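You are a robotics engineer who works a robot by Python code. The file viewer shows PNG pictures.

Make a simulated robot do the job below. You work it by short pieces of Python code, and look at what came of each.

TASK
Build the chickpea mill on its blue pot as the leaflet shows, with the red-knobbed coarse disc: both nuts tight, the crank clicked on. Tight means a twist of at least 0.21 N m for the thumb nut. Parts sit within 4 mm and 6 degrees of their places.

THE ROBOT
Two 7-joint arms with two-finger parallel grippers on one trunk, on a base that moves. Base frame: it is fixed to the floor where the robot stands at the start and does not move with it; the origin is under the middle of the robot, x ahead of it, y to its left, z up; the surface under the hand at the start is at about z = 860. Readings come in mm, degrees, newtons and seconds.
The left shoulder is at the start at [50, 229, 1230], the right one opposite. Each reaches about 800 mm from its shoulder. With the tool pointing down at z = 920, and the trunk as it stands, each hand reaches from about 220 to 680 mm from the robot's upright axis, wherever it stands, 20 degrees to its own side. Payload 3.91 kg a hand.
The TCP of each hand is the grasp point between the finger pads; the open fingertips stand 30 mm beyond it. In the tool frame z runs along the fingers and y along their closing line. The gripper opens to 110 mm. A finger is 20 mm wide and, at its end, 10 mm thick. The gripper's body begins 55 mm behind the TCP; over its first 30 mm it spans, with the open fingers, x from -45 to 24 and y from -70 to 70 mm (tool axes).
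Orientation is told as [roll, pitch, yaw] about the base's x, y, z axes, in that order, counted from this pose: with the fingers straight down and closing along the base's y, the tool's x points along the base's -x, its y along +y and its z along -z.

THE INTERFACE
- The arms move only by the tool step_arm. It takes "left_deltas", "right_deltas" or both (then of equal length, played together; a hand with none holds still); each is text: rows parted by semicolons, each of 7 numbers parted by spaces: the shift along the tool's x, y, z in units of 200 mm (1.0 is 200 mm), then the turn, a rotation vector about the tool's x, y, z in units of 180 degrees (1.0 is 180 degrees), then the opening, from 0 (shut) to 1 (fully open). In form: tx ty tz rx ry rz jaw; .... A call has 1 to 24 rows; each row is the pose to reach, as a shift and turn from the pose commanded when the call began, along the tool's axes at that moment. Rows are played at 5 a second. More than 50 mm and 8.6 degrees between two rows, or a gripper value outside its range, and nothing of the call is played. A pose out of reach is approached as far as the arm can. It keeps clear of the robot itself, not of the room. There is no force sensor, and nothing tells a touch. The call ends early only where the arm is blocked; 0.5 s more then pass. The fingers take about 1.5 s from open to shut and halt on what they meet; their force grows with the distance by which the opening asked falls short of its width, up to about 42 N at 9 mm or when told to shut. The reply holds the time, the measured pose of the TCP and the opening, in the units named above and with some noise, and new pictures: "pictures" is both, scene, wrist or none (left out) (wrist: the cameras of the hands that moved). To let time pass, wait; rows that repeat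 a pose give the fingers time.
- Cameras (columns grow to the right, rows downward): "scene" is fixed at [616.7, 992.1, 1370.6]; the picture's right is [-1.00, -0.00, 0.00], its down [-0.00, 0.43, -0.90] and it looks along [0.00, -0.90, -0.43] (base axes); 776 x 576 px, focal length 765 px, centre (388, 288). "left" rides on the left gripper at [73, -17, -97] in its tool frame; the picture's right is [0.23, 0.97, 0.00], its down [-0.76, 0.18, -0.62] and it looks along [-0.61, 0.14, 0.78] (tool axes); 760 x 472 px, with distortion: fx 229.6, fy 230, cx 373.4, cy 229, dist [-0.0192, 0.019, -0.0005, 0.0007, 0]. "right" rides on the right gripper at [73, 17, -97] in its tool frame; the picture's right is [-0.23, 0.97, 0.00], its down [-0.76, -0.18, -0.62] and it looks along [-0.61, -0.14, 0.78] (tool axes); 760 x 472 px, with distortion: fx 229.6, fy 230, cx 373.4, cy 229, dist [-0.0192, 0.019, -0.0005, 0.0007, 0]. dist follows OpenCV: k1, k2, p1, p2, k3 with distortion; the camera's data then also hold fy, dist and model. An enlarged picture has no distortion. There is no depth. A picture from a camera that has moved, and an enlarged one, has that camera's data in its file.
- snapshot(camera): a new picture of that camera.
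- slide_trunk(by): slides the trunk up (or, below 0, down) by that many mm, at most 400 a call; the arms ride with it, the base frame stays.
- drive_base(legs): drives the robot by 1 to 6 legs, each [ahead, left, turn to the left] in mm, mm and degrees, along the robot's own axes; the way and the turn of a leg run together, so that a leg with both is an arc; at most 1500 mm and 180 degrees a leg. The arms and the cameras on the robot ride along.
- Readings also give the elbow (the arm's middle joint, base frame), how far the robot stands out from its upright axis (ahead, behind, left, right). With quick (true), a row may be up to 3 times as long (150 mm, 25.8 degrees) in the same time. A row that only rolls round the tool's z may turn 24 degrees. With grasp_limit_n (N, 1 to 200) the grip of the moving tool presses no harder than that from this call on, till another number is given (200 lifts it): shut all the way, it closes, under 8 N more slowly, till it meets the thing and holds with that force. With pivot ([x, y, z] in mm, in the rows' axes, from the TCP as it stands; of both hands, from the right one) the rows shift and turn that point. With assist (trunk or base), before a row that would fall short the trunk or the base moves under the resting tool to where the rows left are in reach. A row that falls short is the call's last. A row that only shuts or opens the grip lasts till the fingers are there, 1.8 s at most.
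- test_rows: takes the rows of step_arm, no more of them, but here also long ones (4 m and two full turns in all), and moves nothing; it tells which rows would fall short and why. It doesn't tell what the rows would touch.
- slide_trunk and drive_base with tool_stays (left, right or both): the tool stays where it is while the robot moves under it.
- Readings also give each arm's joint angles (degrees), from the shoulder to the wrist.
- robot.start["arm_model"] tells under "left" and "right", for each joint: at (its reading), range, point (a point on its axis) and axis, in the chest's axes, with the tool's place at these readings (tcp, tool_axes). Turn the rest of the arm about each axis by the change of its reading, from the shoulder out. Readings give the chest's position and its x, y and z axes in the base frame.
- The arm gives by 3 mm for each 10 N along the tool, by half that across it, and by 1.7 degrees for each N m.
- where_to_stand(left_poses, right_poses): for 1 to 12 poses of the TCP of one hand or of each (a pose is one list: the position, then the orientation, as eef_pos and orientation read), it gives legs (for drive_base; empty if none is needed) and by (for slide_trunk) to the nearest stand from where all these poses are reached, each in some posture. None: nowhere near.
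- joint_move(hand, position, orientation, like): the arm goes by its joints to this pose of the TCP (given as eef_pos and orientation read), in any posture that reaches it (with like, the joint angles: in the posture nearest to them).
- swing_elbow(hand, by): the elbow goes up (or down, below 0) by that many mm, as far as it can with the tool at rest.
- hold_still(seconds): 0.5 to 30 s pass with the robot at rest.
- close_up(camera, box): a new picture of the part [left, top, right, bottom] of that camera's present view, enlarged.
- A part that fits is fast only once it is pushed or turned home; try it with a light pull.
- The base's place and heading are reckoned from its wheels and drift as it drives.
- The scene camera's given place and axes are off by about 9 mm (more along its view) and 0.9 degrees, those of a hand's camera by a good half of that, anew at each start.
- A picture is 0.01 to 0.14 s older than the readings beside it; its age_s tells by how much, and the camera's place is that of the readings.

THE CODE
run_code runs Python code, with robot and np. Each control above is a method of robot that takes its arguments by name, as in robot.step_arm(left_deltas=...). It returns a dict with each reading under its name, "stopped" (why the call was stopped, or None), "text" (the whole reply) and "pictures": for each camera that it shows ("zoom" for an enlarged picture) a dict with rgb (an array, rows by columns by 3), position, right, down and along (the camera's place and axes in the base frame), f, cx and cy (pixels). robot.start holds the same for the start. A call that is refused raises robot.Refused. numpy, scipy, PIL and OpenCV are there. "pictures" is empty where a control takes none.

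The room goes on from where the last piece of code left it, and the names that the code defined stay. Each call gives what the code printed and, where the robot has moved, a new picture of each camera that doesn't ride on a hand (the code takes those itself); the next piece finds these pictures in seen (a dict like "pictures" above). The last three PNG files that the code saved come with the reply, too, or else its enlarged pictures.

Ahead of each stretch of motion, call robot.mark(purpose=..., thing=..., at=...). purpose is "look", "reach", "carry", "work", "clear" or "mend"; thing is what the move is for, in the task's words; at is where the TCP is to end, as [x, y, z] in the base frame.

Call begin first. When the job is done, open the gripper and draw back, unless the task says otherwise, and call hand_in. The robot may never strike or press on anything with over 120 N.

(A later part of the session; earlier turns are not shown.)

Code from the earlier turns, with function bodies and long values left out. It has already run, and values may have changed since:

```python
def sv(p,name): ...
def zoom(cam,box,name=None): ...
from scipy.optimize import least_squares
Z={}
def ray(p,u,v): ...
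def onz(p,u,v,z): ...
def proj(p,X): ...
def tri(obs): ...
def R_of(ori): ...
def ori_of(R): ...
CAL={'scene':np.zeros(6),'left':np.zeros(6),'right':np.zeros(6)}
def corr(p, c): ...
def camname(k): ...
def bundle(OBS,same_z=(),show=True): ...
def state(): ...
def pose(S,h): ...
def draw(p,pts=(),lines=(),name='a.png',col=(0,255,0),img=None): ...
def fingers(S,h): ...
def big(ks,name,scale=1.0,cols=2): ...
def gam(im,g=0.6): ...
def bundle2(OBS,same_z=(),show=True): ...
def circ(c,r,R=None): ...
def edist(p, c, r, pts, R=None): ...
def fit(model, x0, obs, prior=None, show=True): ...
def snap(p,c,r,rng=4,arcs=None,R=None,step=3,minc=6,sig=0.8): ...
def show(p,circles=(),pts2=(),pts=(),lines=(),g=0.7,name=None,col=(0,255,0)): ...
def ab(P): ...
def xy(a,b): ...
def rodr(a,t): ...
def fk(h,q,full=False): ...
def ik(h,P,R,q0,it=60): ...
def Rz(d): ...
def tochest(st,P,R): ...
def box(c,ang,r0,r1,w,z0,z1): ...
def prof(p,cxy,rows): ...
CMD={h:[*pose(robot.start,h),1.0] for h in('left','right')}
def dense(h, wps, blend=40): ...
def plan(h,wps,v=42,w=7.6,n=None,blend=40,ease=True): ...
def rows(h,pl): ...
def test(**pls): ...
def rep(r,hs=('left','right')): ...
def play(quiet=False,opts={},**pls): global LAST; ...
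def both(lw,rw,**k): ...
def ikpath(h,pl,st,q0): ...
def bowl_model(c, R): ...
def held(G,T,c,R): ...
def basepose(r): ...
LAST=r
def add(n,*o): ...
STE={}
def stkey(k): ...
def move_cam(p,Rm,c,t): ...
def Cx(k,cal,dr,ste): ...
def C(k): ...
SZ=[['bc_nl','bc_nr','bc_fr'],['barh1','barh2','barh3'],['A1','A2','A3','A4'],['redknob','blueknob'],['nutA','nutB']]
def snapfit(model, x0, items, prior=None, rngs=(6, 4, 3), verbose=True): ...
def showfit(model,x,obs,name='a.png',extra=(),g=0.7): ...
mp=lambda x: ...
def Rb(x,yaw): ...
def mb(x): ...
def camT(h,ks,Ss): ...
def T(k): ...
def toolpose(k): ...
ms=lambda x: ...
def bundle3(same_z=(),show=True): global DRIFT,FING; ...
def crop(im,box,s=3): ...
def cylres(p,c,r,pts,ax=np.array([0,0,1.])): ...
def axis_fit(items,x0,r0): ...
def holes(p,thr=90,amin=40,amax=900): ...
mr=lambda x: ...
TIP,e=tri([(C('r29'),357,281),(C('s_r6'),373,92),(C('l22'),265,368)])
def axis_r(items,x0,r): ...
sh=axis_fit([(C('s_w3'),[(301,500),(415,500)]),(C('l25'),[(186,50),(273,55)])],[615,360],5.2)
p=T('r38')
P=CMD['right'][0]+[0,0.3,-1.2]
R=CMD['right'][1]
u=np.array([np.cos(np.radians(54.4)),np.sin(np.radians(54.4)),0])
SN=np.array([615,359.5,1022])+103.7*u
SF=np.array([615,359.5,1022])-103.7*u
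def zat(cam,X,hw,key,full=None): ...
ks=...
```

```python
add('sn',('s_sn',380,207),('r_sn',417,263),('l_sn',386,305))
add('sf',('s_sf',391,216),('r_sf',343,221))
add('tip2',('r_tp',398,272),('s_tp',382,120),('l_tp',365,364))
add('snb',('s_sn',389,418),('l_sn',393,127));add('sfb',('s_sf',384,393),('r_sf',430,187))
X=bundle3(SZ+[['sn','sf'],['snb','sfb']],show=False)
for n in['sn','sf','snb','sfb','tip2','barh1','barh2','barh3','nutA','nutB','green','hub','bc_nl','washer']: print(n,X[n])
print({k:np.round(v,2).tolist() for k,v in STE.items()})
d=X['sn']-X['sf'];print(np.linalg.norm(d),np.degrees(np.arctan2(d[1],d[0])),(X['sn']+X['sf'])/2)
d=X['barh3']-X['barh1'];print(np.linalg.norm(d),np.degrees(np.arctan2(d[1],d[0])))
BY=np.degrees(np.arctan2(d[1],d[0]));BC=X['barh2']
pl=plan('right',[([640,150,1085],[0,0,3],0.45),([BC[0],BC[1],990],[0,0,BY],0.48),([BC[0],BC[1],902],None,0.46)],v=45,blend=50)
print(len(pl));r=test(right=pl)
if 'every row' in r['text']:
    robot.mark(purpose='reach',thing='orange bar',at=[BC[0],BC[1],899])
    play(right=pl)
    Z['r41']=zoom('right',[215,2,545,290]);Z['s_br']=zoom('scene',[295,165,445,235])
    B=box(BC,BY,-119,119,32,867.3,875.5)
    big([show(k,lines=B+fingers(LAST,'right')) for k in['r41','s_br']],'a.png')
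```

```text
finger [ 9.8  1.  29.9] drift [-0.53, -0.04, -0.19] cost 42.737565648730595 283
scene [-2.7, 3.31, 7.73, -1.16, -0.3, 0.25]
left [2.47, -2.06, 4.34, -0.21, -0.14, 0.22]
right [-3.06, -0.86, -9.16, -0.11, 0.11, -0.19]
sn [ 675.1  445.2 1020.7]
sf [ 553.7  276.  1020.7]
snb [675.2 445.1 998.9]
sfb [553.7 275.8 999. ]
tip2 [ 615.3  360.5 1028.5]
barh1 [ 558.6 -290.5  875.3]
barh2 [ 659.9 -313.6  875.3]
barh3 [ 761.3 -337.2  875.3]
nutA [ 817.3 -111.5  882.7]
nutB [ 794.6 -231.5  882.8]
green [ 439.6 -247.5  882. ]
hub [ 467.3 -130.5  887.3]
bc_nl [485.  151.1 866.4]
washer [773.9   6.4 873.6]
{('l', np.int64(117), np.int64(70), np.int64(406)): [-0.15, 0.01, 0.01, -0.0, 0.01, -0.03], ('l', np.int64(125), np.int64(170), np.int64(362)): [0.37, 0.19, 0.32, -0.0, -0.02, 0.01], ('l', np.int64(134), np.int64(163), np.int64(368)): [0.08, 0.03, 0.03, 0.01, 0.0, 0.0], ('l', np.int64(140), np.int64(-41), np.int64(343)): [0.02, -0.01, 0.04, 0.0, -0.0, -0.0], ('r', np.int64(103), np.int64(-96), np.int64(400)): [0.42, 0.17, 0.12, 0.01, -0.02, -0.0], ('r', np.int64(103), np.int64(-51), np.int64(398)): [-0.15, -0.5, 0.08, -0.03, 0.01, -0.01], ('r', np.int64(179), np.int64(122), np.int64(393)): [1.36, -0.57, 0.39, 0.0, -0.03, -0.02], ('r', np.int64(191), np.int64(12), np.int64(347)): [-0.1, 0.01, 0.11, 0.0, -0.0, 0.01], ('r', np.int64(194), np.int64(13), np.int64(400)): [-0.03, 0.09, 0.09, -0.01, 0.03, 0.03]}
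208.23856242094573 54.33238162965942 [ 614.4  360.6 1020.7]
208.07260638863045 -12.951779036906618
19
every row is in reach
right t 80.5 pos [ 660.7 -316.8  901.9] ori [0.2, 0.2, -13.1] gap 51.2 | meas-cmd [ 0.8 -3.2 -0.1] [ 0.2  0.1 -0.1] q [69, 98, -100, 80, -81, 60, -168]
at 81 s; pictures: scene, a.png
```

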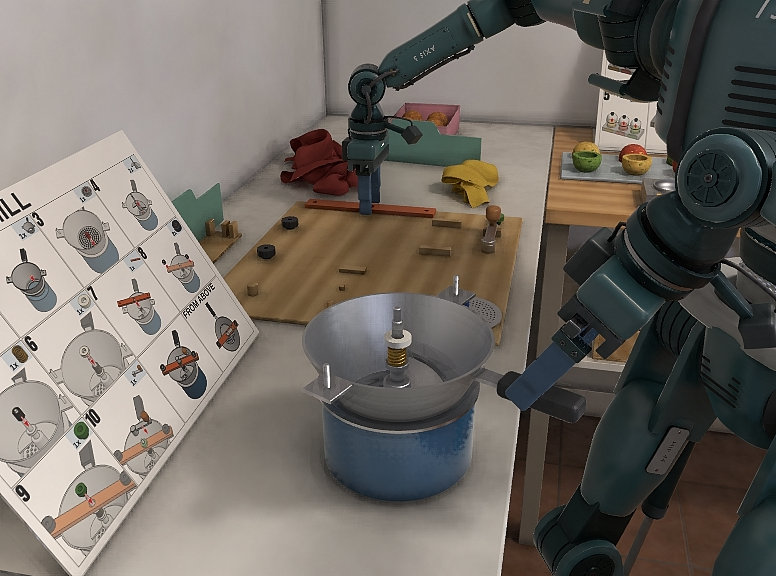

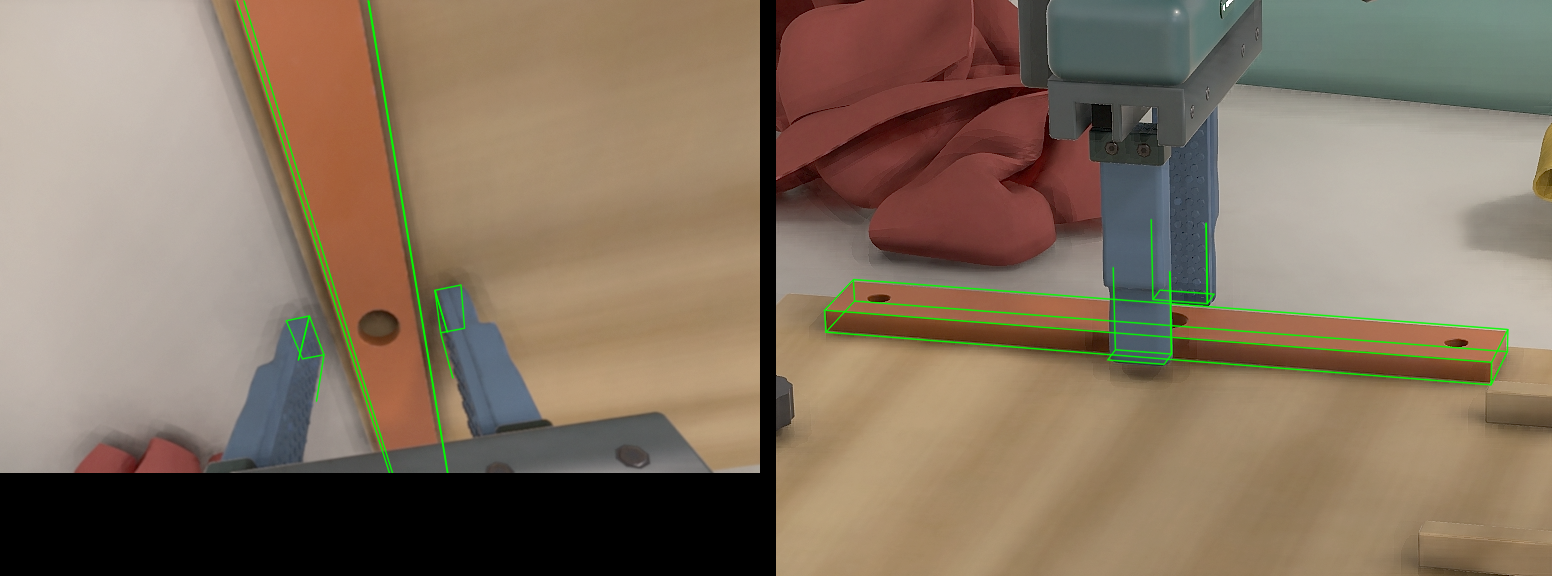

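```python
p=T('r41');x=onz(p,379,328,26.5);print(x)
print([onz(p,u,v,26.5) for u,v in[(244,0),(360,0),(378,440),(437,440)]])
d=CMD['right'][1]@[x[0],x[1],0];print(d)
P=CMD['right'][0]+d*[1,0.8,0]+[0,0,-2.6];R=CMD['right'][1]
play(right=[(P,R,0.36),(P,R,0.0),(P,R,0.0)])
Z['r42']=zoom('right',[215,2,545,290])
robot.mark(purpose='carry',thing='orange bar',at=[614.4,360.6,1031])
if 25<LAST['right_finger_gap']<33:
    play(right=[(P+[0,0,z],R,0.0) for z in(3,12,28,40)])
    Z['r43']=zoom('right',[215,2,545,290]);Z['s_br2']=zoom('scene',[295,150,445,220]);Z['r44']=zoom('right',[335,165,425,240])
    P,R=toolpose('r43');B=box(P,BY,-119,119,29,P[2]-32,P[2]-23.7)
    big([show('r42'),show('r43'),show('s_br2',lines=B),show('r44')],'a.png')
```

```text
[-0.2  1.  26.5]
[array([100.1, -11.9,  26.5]), array([93.7, 16.1, 26.5]), array([-66.3, -13.6,  26.5]), array([-73.1,  16.1,  26.5])]
[0.4 0.9 0. ]
right t 81.6 pos [ 660.9 -313.1  900.2] ori [0.0, 0.0, -13.2] gap 29.5 | meas-cmd [ 0.6 -0.2  0.8] [ 0.   0.  -0.2] q [69, 98, -100, 80, -81, 60, -168]
right t 82.9 pos [ 660.8 -312.7  939.8] ori [0.0, 0.0, -13.1] gap 29.5 | meas-cmd [0.5 0.2 0.4] [ 0.   0.  -0.1] q [74, 101, -97, 84, -84, 68, -166]
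at 83 s; pictures: scene, a.png
```

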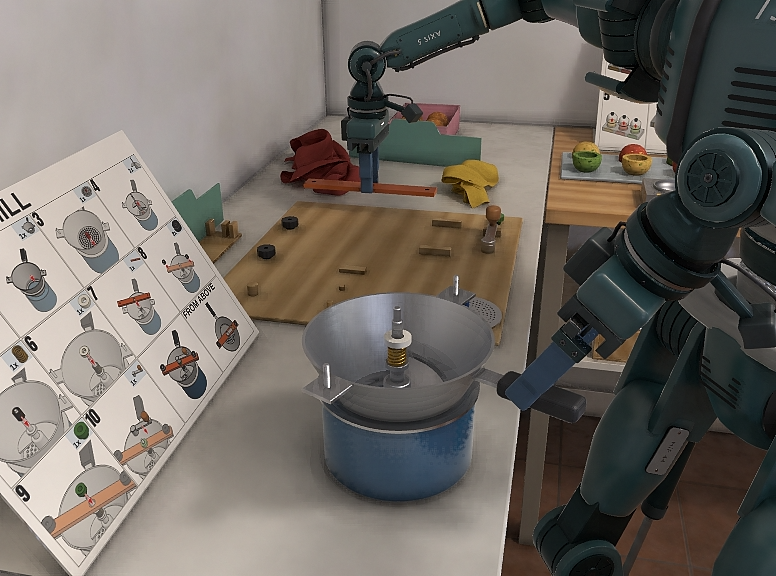

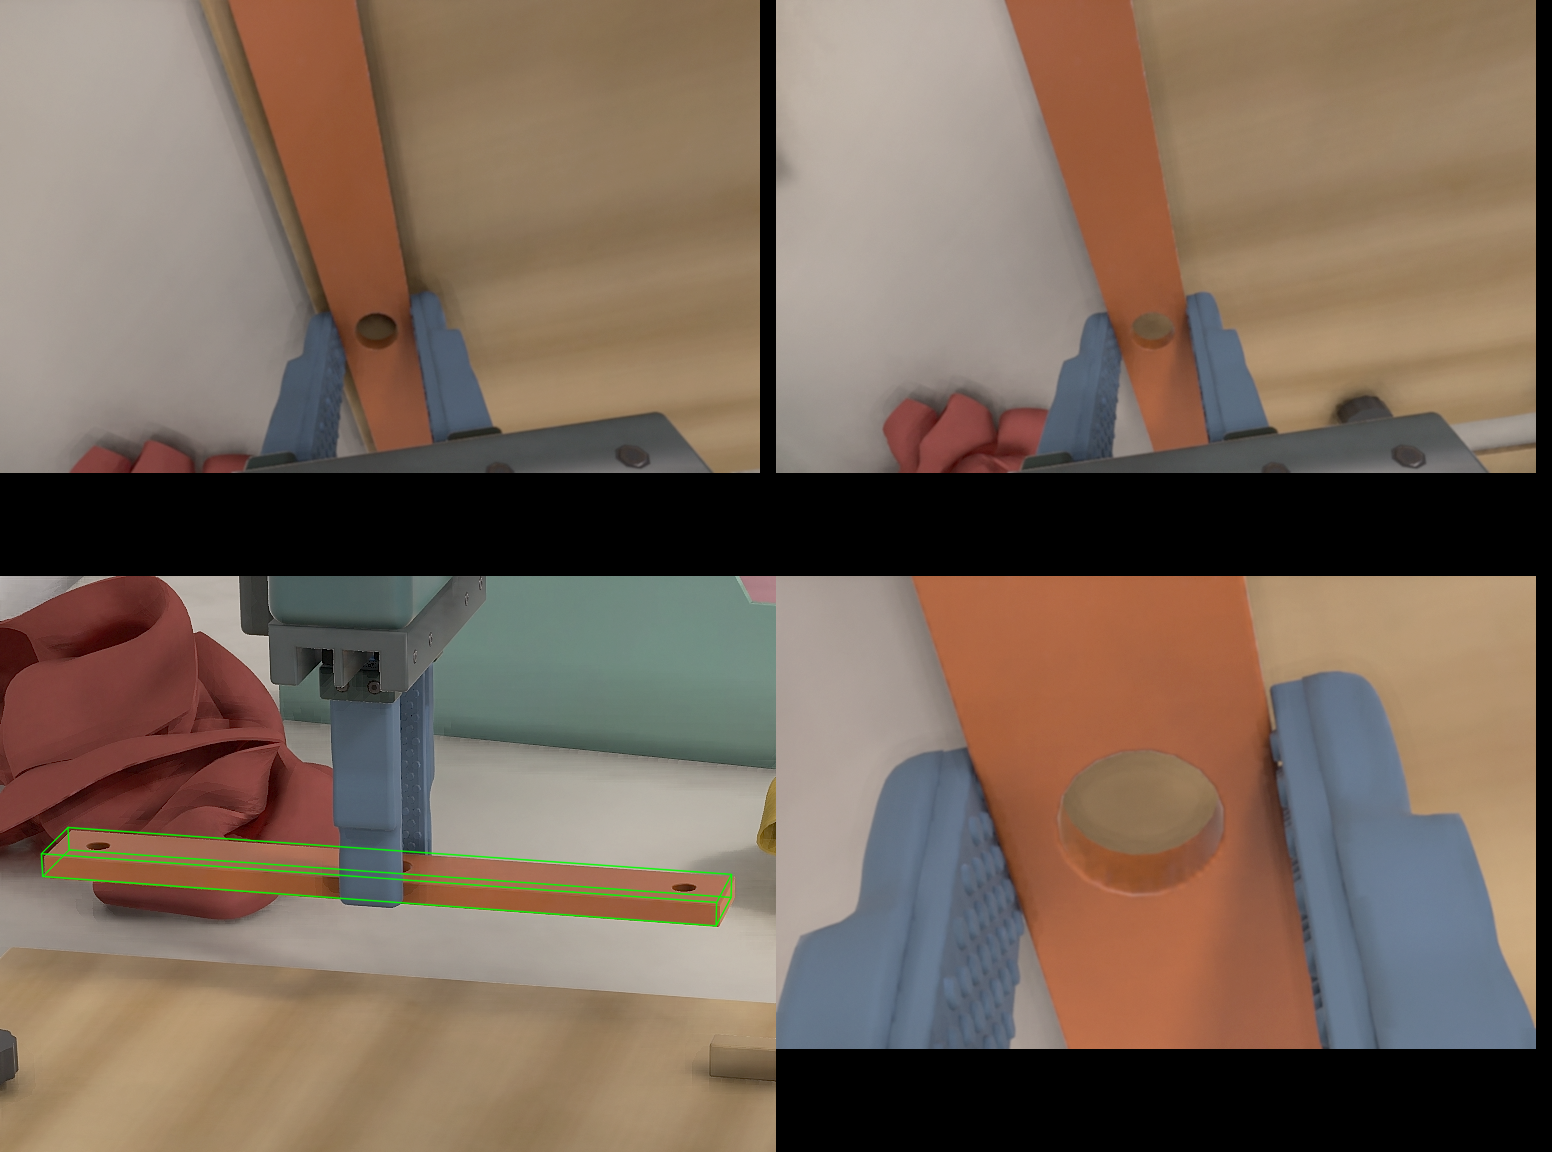

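```python
p=T('r44');xbar=onz(p,365,247,23.7);print(xbar)
Rp=R_of([0,0,54.35]);tg=np.array([614.0,360.6])-(Rp@[xbar[0],xbar[1],0])[:2]
pl=plan('right',[([665,-230,1020],[0,0,-13],0),([640,150,1090],[0,0,32],0),([*tg,1090],Rp,0),([*tg,1064],None,0)],v=44,blend=45)
print(len(pl));r=test(right=pl)
if 'every row' in r['text']:
    play(right=pl)
    ks=[zat('scene',X['sn']+[0,0,5],40,'s_sn2'),zat('scene',X['sf']+[0,0,5],40,'s_sf2'),zat('left',X['sn']+[0,0,5],35,'l_sn2'),zat('right',X['tip2'],45,'r_tp2')]
    big([show(k) for k in ks],'a.png')
    Z['l27']=zoom('left',[240,170,480,300],'b.png')
```

```text
[ 0.4 -0.  23.7]
18
every row is in reach
right t 86.8 pos [ 614.8  362.  1061.9] ori [0.3, 0.0, 54.7] gap 29.5 | meas-cmd [ 0.6  1.1 -2.1] [0.2 0.2 0.3] q [88, 13, -84, 90, -92, 95, -139]
at 87 s; pictures: scene, a.png, b.png
```

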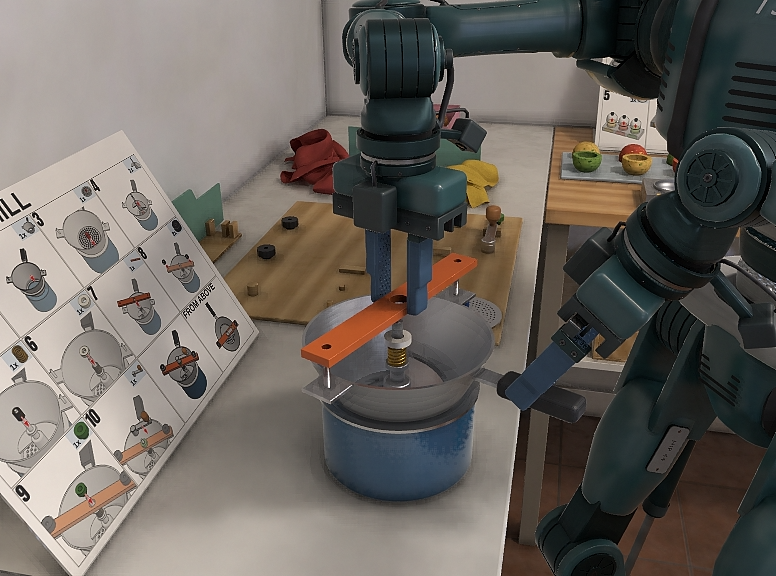

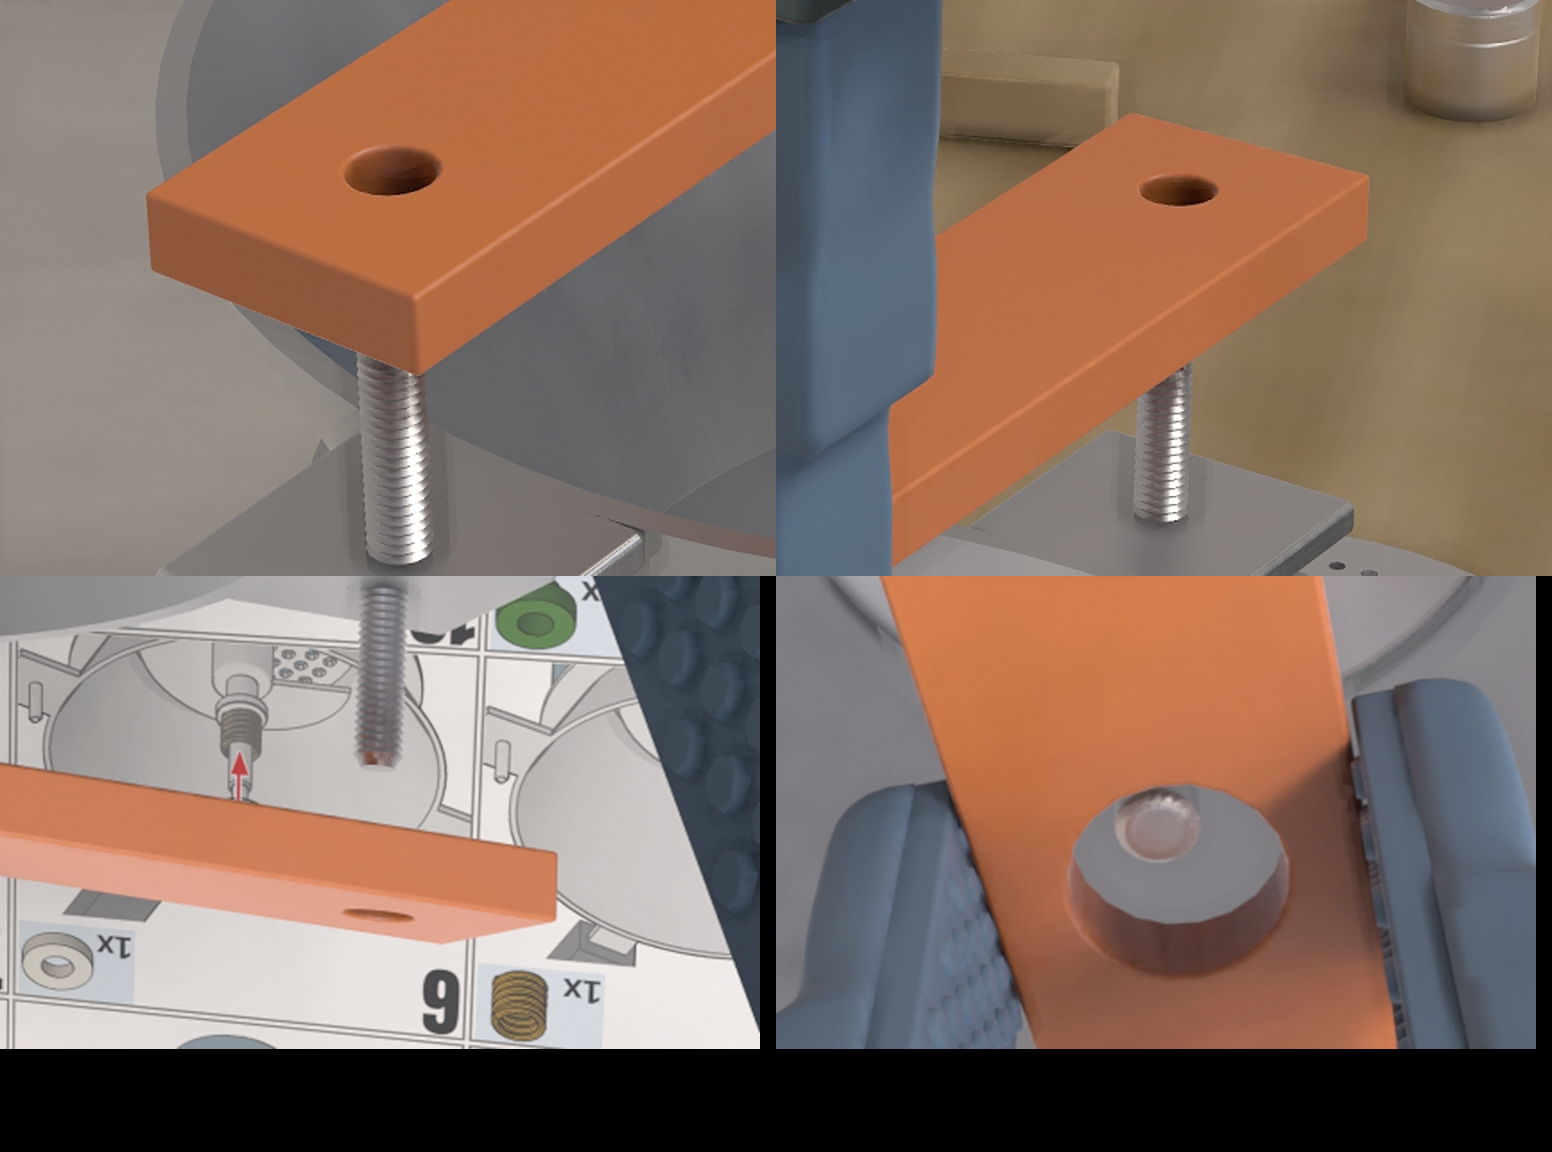

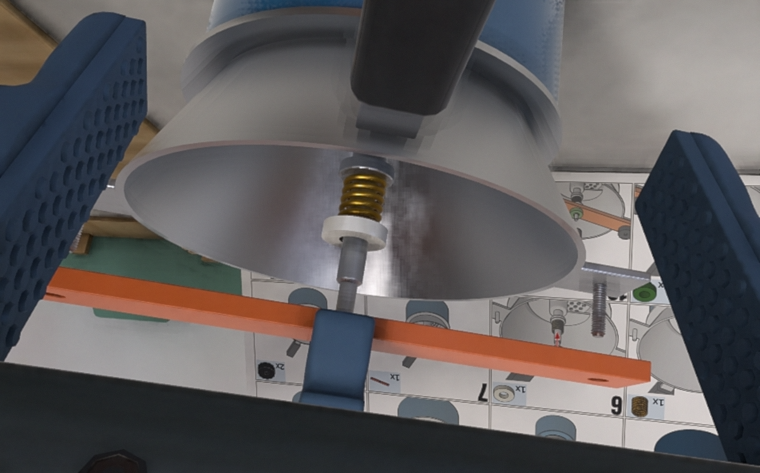

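```python
hn,e=tri([(C('s_sn2'),393,171),(C('l_sn2'),378,339)]);print('near hole',hn,e)
sb,e=tri([(C('s_sn2'),399,544),(C('l_sn2'),384,12)]);print('near stud base',sb,e, X['snb'])
st=axis_fit([(C('s_sn2'),[(362,450),(428,450)]),(C('l_sn2'),[(358,130),(403,135)])],[675,445],3);print(st)
hf=onz(C('s_sf2'),402,190,hn[2]);print('far hole',hf,np.linalg.norm(hf-hn))
o,d=ray(C('s_sf2'),402,190)
from scipy.optimize import brentq
t=brentq(lambda t:np.linalg.norm((o+d*t-hn)[:2])-208.2,700,900);hf2=o+d*t;print('far hole by spacing',hf2)
print('far stud base',onz(C('s_sf2'),385,510,999),X['sfb'])
p=T('r_tp2');print('centre hole',onz(p,402,304,23.7),'tip',onz(p,380,252,1063.3-1028.5))
print('offset near',hn-sb,'far',hf2-X['sfb'])
```

```text
near hole [ 674.   446.2 1038.5] [0.2 0.2]
near stud base [675.2 444.9 998.7] [0.3 0.3] [675.2 445.1 998.9]
(array([675.1, 445.2,   2.8]), array([ 0.1,  0.1, -0.1, -0.1]))
far hole [ 553.3  278.6 1038.5] 206.5946959997943
far hole by spacing [ 553.1  276.7 1037.6]
far stud base [553.6 276.  999. ] [553.7 275.8 999. ]
centre hole [ 0.5 -0.  23.7] tip [-1.1 -2.1 34.8]
offset near [-1.2  1.4 39.8] far [-0.5  0.9 38.7]
at 87 s; pictures: none, as the robot has not moved
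```

```python
P=CMD['right'][0]+[0.9,-1.1,0];R=Rz(-0.23)@CMD['right'][1];z0=P[2]
play(right=[(np.array([P[0],P[1],z0-dz]),R,0.0) for dz in(2,6,9,12,16,22,27,30.3)])
ks=[zat('scene',X['sn']-[0,0,12],40,'s_sn3'),zat('scene',X['sf']-[0,0,12],40,'s_sf3'),zat('left',X['sn']-[0,0,12],35,'l_sn3'),zat('left',X['tip2']-[0,0,28],45,'l_tp3')]
big([show(k) for k in ks],'a.png')
```

```text
right t 88.7 pos [ 615.1  359.6 1032.6] ori [0.3, -0.2, 54.1] gap 29.5 | meas-cmd [-0.  -0.2 -1.1] [ 0.3  0.1 -0. ] q [85, 14, -86, 90, -95, 92, -139]
at 89 s; pictures: scene, a.png
```

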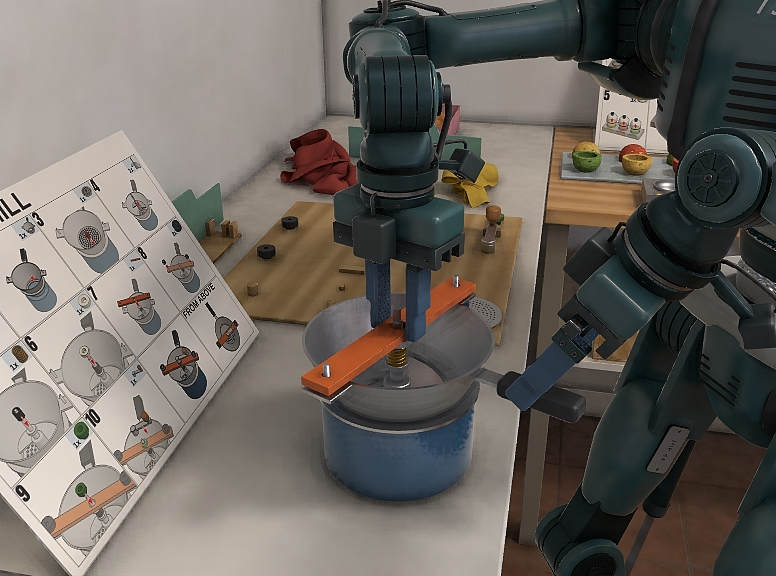

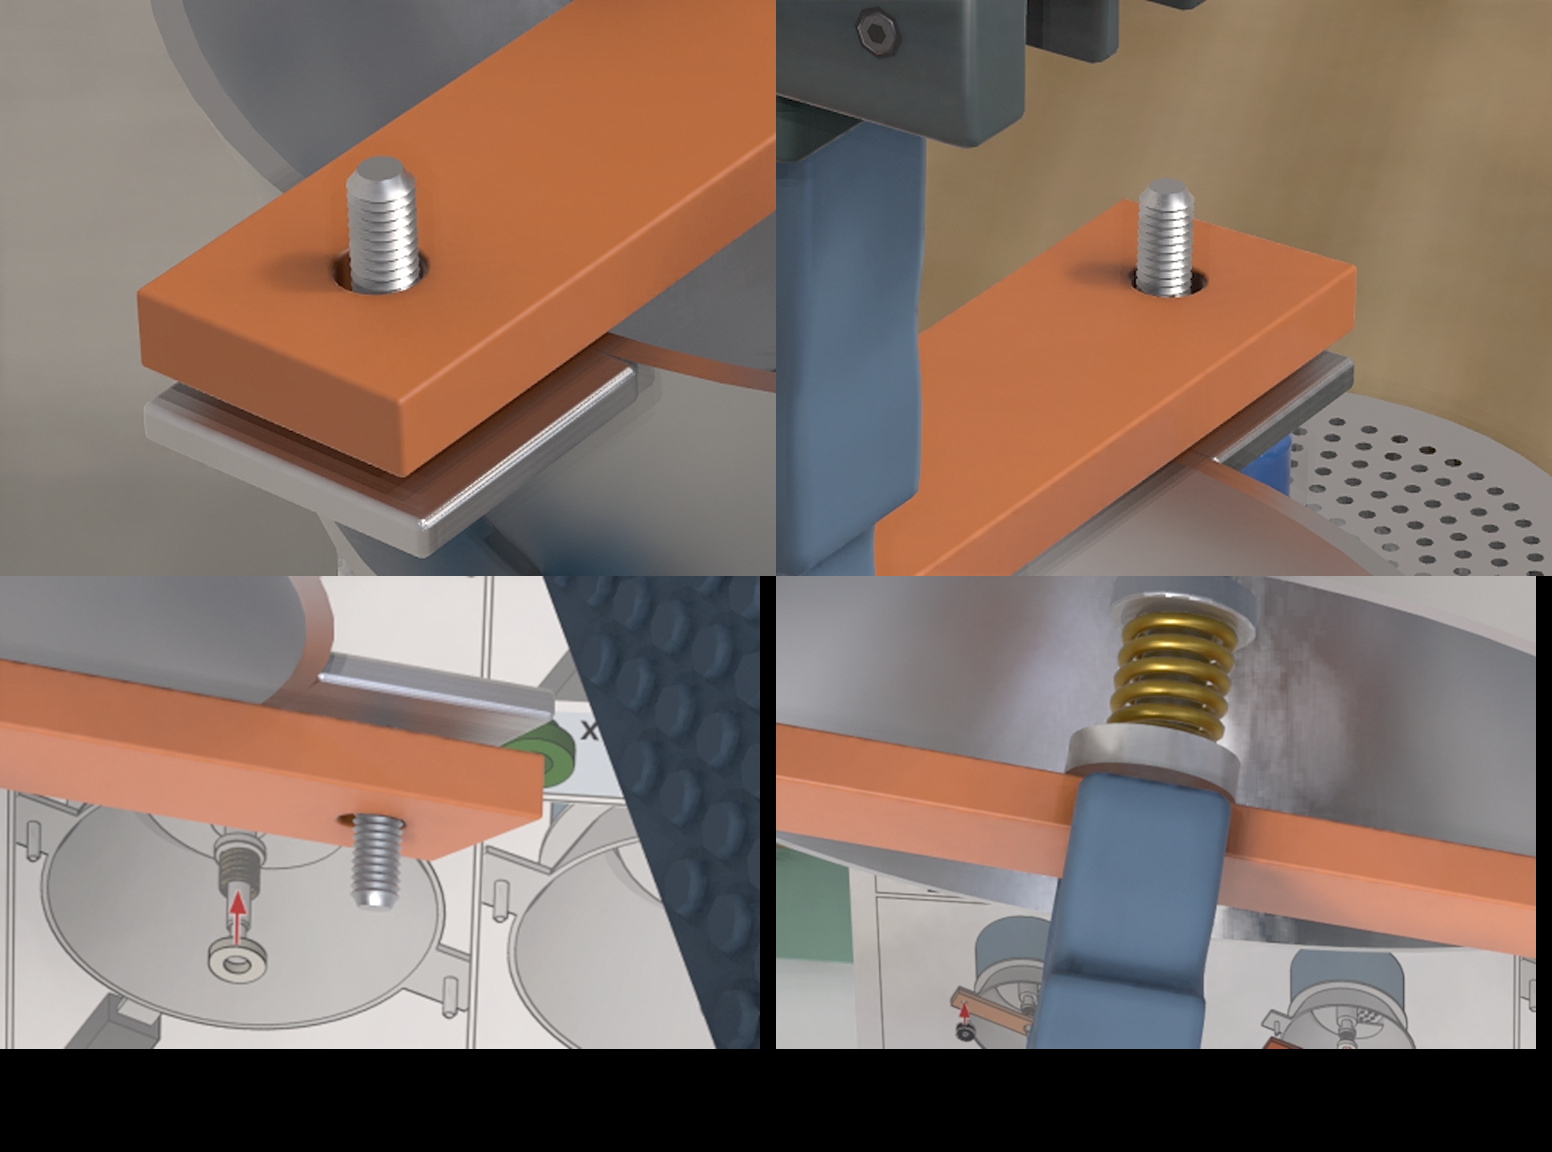

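```python
hn,e=tri([(C('s_sn3'),381,268),(C('l_sn3'),372,245)]);print('near hole top',hn,e)
c1=tri([(C('s_sn3'),401,400),(C('l_sn3'),542,241)]);c2=tri([(C('s_sn3'),403,478),(C('l_sn3'),544,181)]);c3=tri([(C('s_sn3'),423,524),(C('l_sn3'),553,140)]);print(c1,c2,c3)
p=C('l_tp');print('washer top',tri([(C('s_tp'),386,322),(C('l_tp'),394,161)]))
gap=c2[0][2]-c3[0][2];print('gap',gap)
P=CMD['right'][0]+[0.1,0.4,0];R=CMD['right'][1];z0=P[2]
if 0.5<gap<4.5:
    play(right=[(np.array([P[0],P[1],z0-dz]),R,0.0) for dz in(gap/2,gap+0.3)])
    ks=[zat('scene',X['sn']-[0,0,12],40,'s_sn4'),zat('scene',X['sf']-[0,0,12],40,'s_sf4'),zat('left',X['sn']-[0,0,12],35,'l_sn4'),zat('left',X['tip2']-[0,0,28],45,'l_tp4')]
    big([show(k) for k in ks],'a.png')
```

```text
near hole top [ 675.5  444.2 1010.1] [0.1 0.1]
(array([ 672.3,  464.8, 1010.1]), array([0., 0.])) (array([ 672.5,  465. , 1002.6]), array([0.2, 0.2])) (array([670.8, 466. , 998.3]), array([0.1, 0.1]))
washer top (array([614.7, 360. , 997.5]), array([0., 0.]))
gap 4.317867527217686
right t 89.4 pos [ 615.2  361.  1030.8] ori [0.1, 0.1, 54.1] gap 29.5 | meas-cmd [-0.   0.8  1.7] [-0.   0.1 -0. ] q [85, 13, -87, 89, -95, 92, -139]
at 89 s; pictures: scene, a.png
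```

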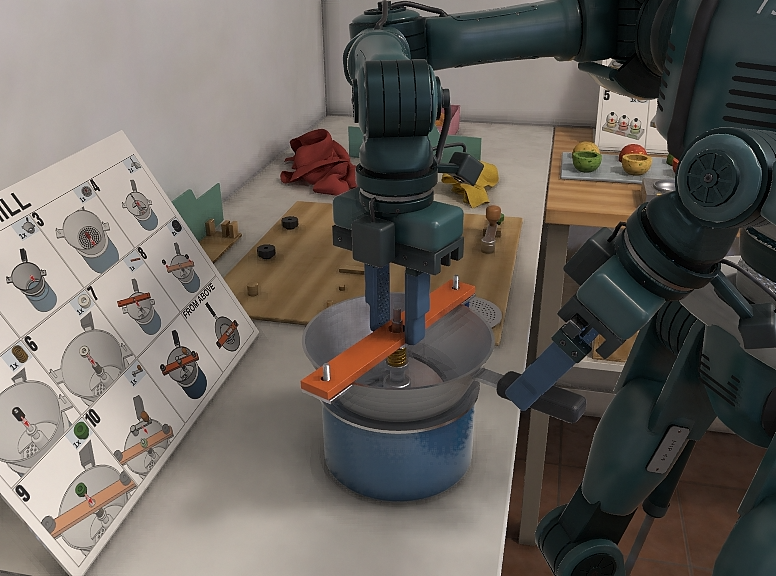

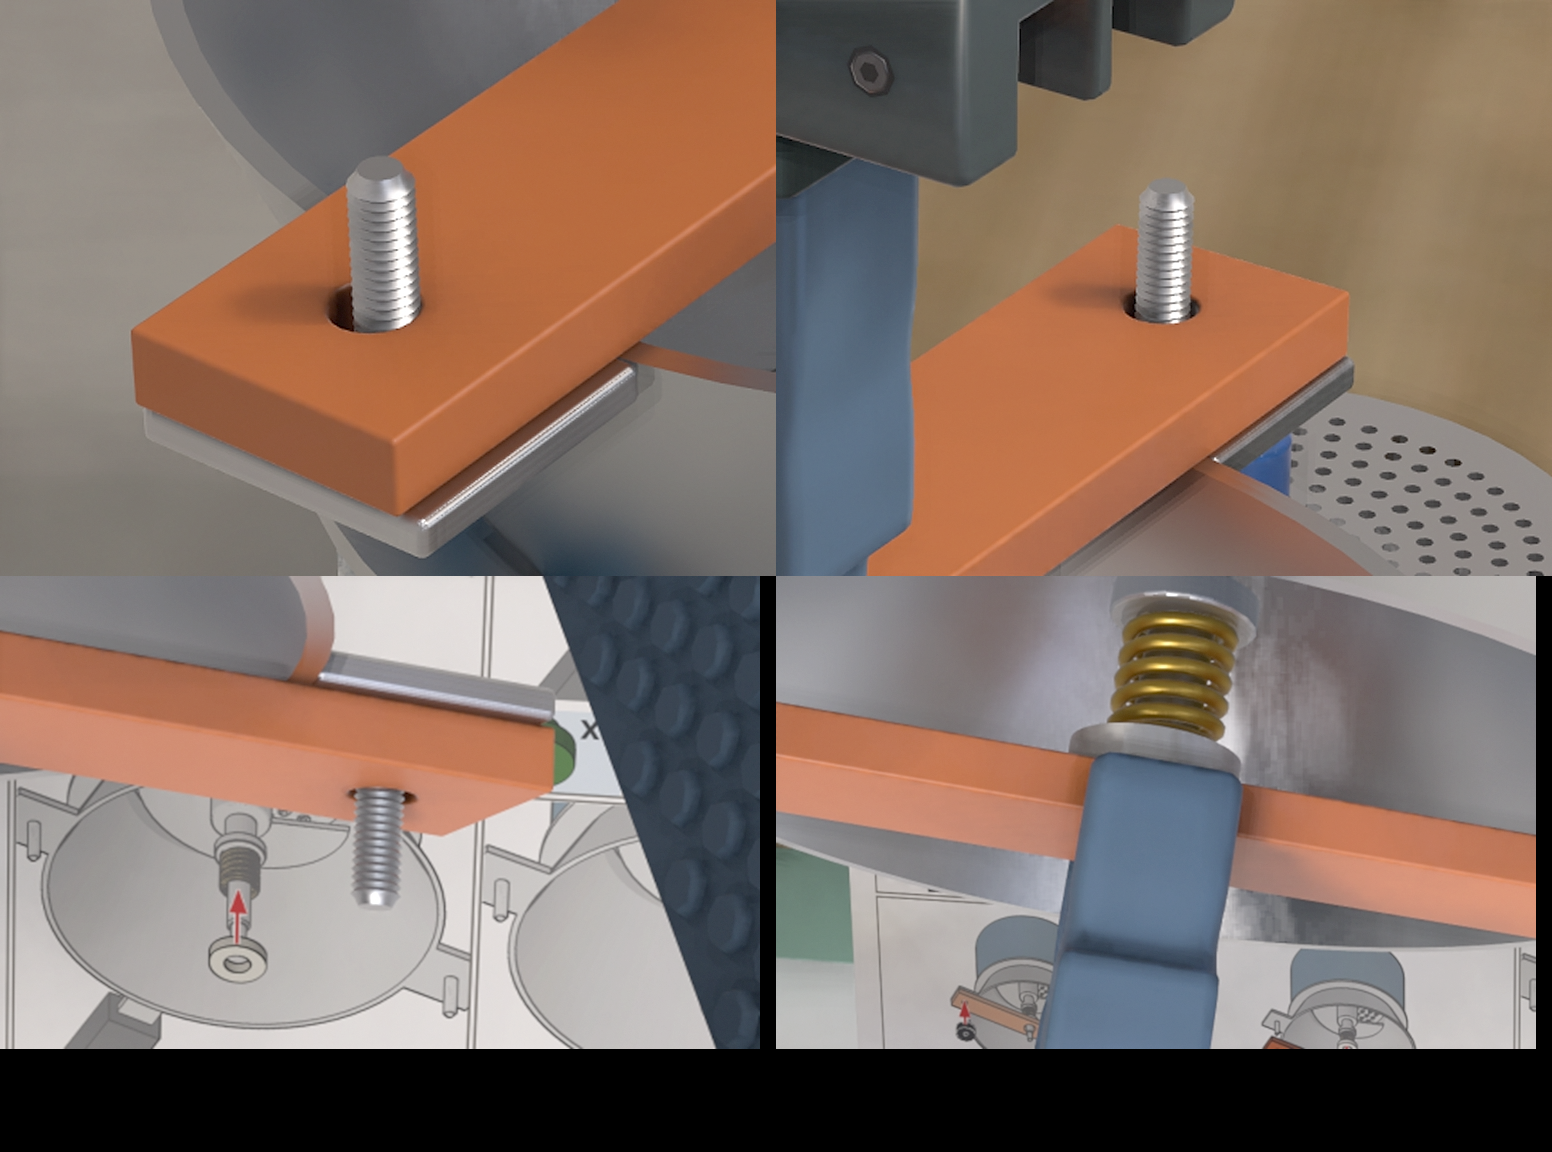

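```python
P=CMD['right'][0]+[-0.3,0,0.6];R=CMD['right'][1]
robot.mark(purpose='clear',thing='orange bar',at=[P[0],P[1],1080])
play(right=[(P,R,0.0),(P,R,0.4)],quiet=True)
NA_=X['nutA']
pl=plan('right',[([P[0],P[1],1088],None,0.42,12),([700,150,1060],[0,0,25],0.42),([NA_[0],NA_[1],975],[0,0,-10],0.42),([NA_[0],NA_[1],903],None,0.4)],v=44,blend=40)
print(len(pl));r=test(right=pl)
if 'every row' in r['text']:
    robot.mark(purpose='reach',thing='first thumb nut',at=[NA_[0],NA_[1],901.5])
    play(right=pl)
    Z['r45']=zoom('right',[315,150,445,250]);zat('scene',NA_,40,'s_na');Z['s_m1']=zoom('scene',[290,260,510,423])
    cs=[(NA_,14.4),(NA_,3.3)]
    big([show(k,cs,lines=fingers(LAST,'right'),g=0.5) for k in['r45','s_na']]+[show('s_m1')],'a.png')
```

```text
16
every row is in reach
right t 94.1 pos [ 817.9 -108.5  903.3] ori [0.1, 0.1, -9.9] gap 44.8 | meas-cmd [0.6 3.  0.3] [0.1 0.1 0.1] q [70, 64, -87, 66, -92, 73, -148]
at 94 s; pictures: scene, a.png
```

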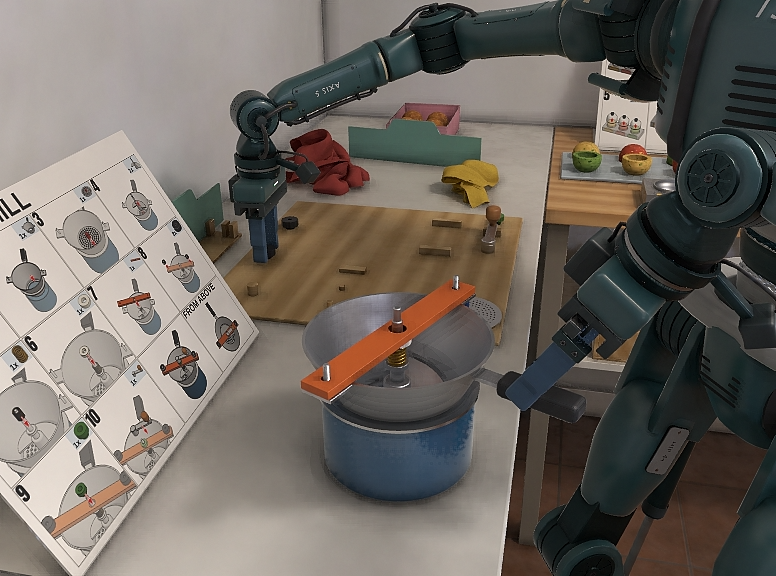

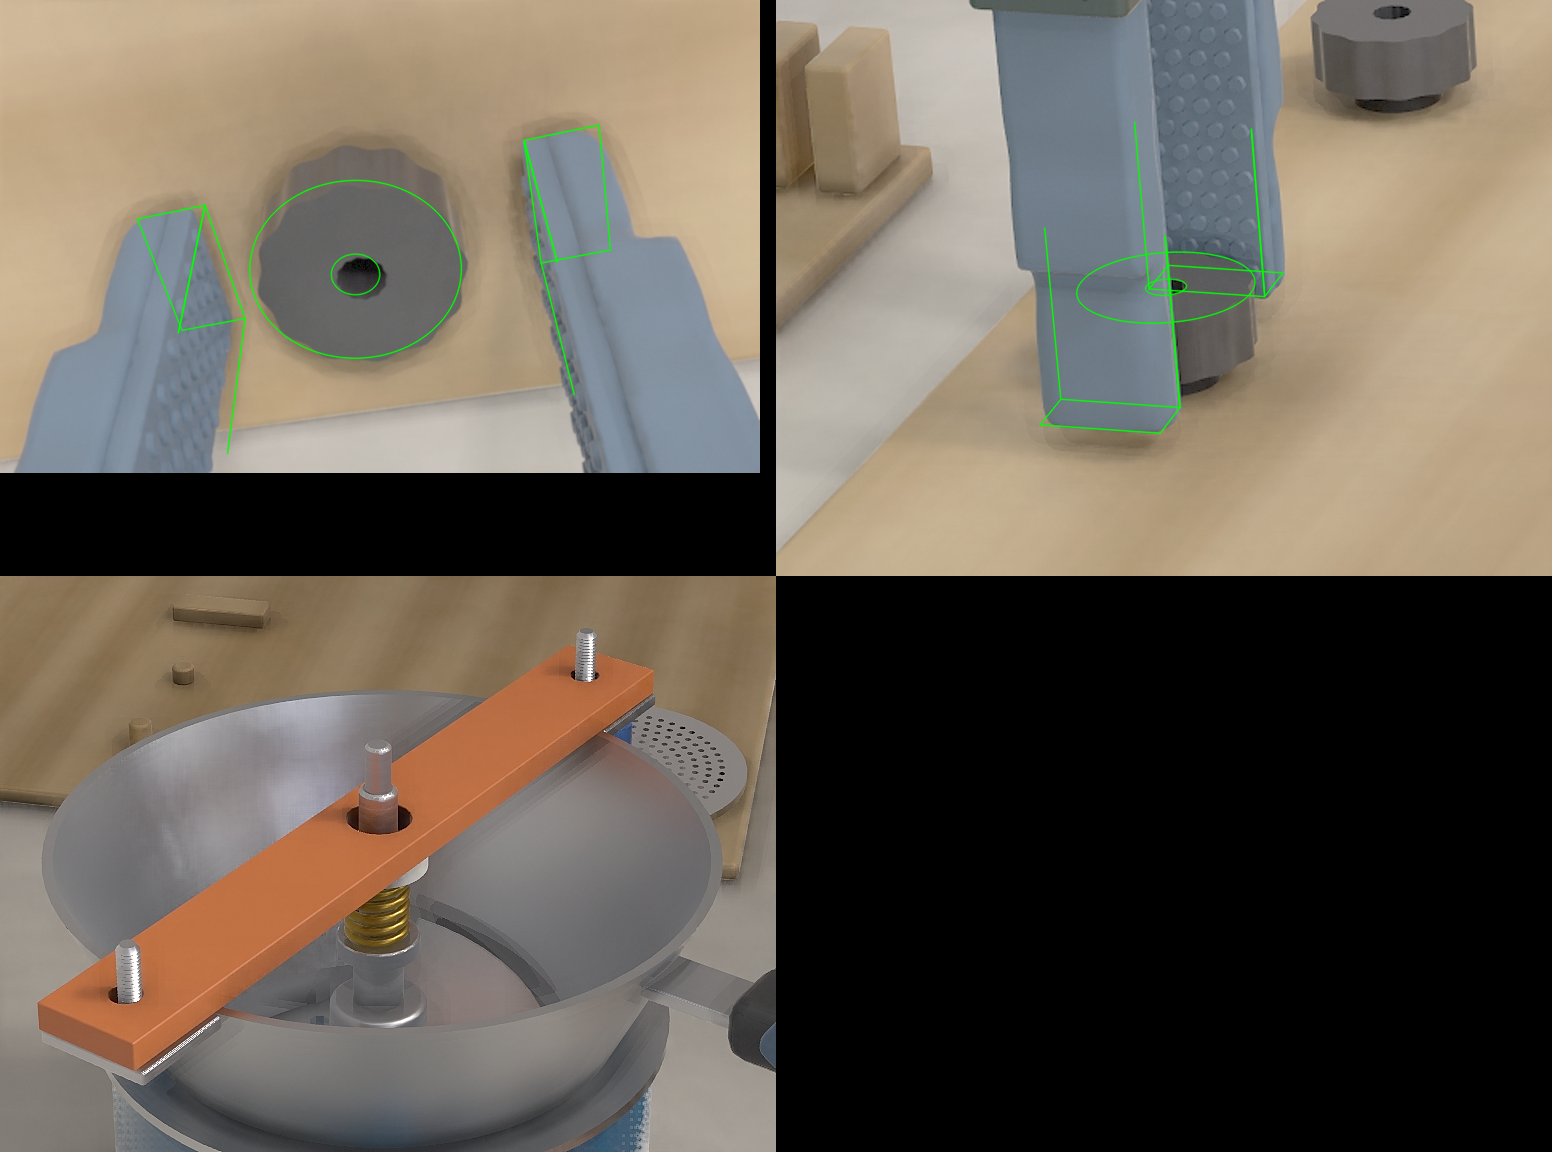

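```python
p=T('r45');x=onz(p,362,277,20.5);print(x,[np.round(np.degrees(np.arctan2(*(onz(p,u,v,20.5)-x)[1::-1]))) for u,v in[(468,268),(258,270),(462,310),(268,313)]])
d=CMD['right'][1]@[x[0],x[1],0];print(d)
P=CMD['right'][0]+d+[0,0,-1.8];R=CMD['right'][1]
play(right=[(P,R,0.34),(P,R,0.0),(P,R,0.0)])
Z['r46']=zoom('right',[335,165,425,240])
robot.mark(purpose='carry',thing='first thumb nut',at=[675,445,1052])
if 24<LAST['right_finger_gap']<31:
    play(right=[(P+[0,0,z],R,0.0) for z in(3,12,28,40)])
    Z['r47']=zoom('right',[335,165,425,240]);zat('scene',NA_+[0,0,35],40,'s_na2')
    big([show('r46',g=0.5),show('r47',g=0.5),show('s_na2',g=0.5)],'a.png')
```

```text
[-0.7 -1.2 20.5] [np.float64(97.0), np.float64(-73.0), np.float64(124.0), np.float64(-102.0)]
[ 0.5 -1.3  0. ]
right t 95.0 pos [ 819.2 -111.6  901.6] ori [0.1, 0.0, -9.9] gap 26.8 | meas-cmd [1.4 1.2 0.4] [ 0.1 -0.   0.1] q [70, 64, -87, 66, -92, 73, -149]
right t 96.3 pos [ 818.3 -113.4  942. ] ori [0.1, 0.0, -9.9] gap 26.8 | meas-cmd [ 0.5 -0.6  0.8] [ 0.1 -0.   0.1] q [73, 66, -85, 69, -92, 78, -148]
at 96 s; pictures: scene, a.png
```

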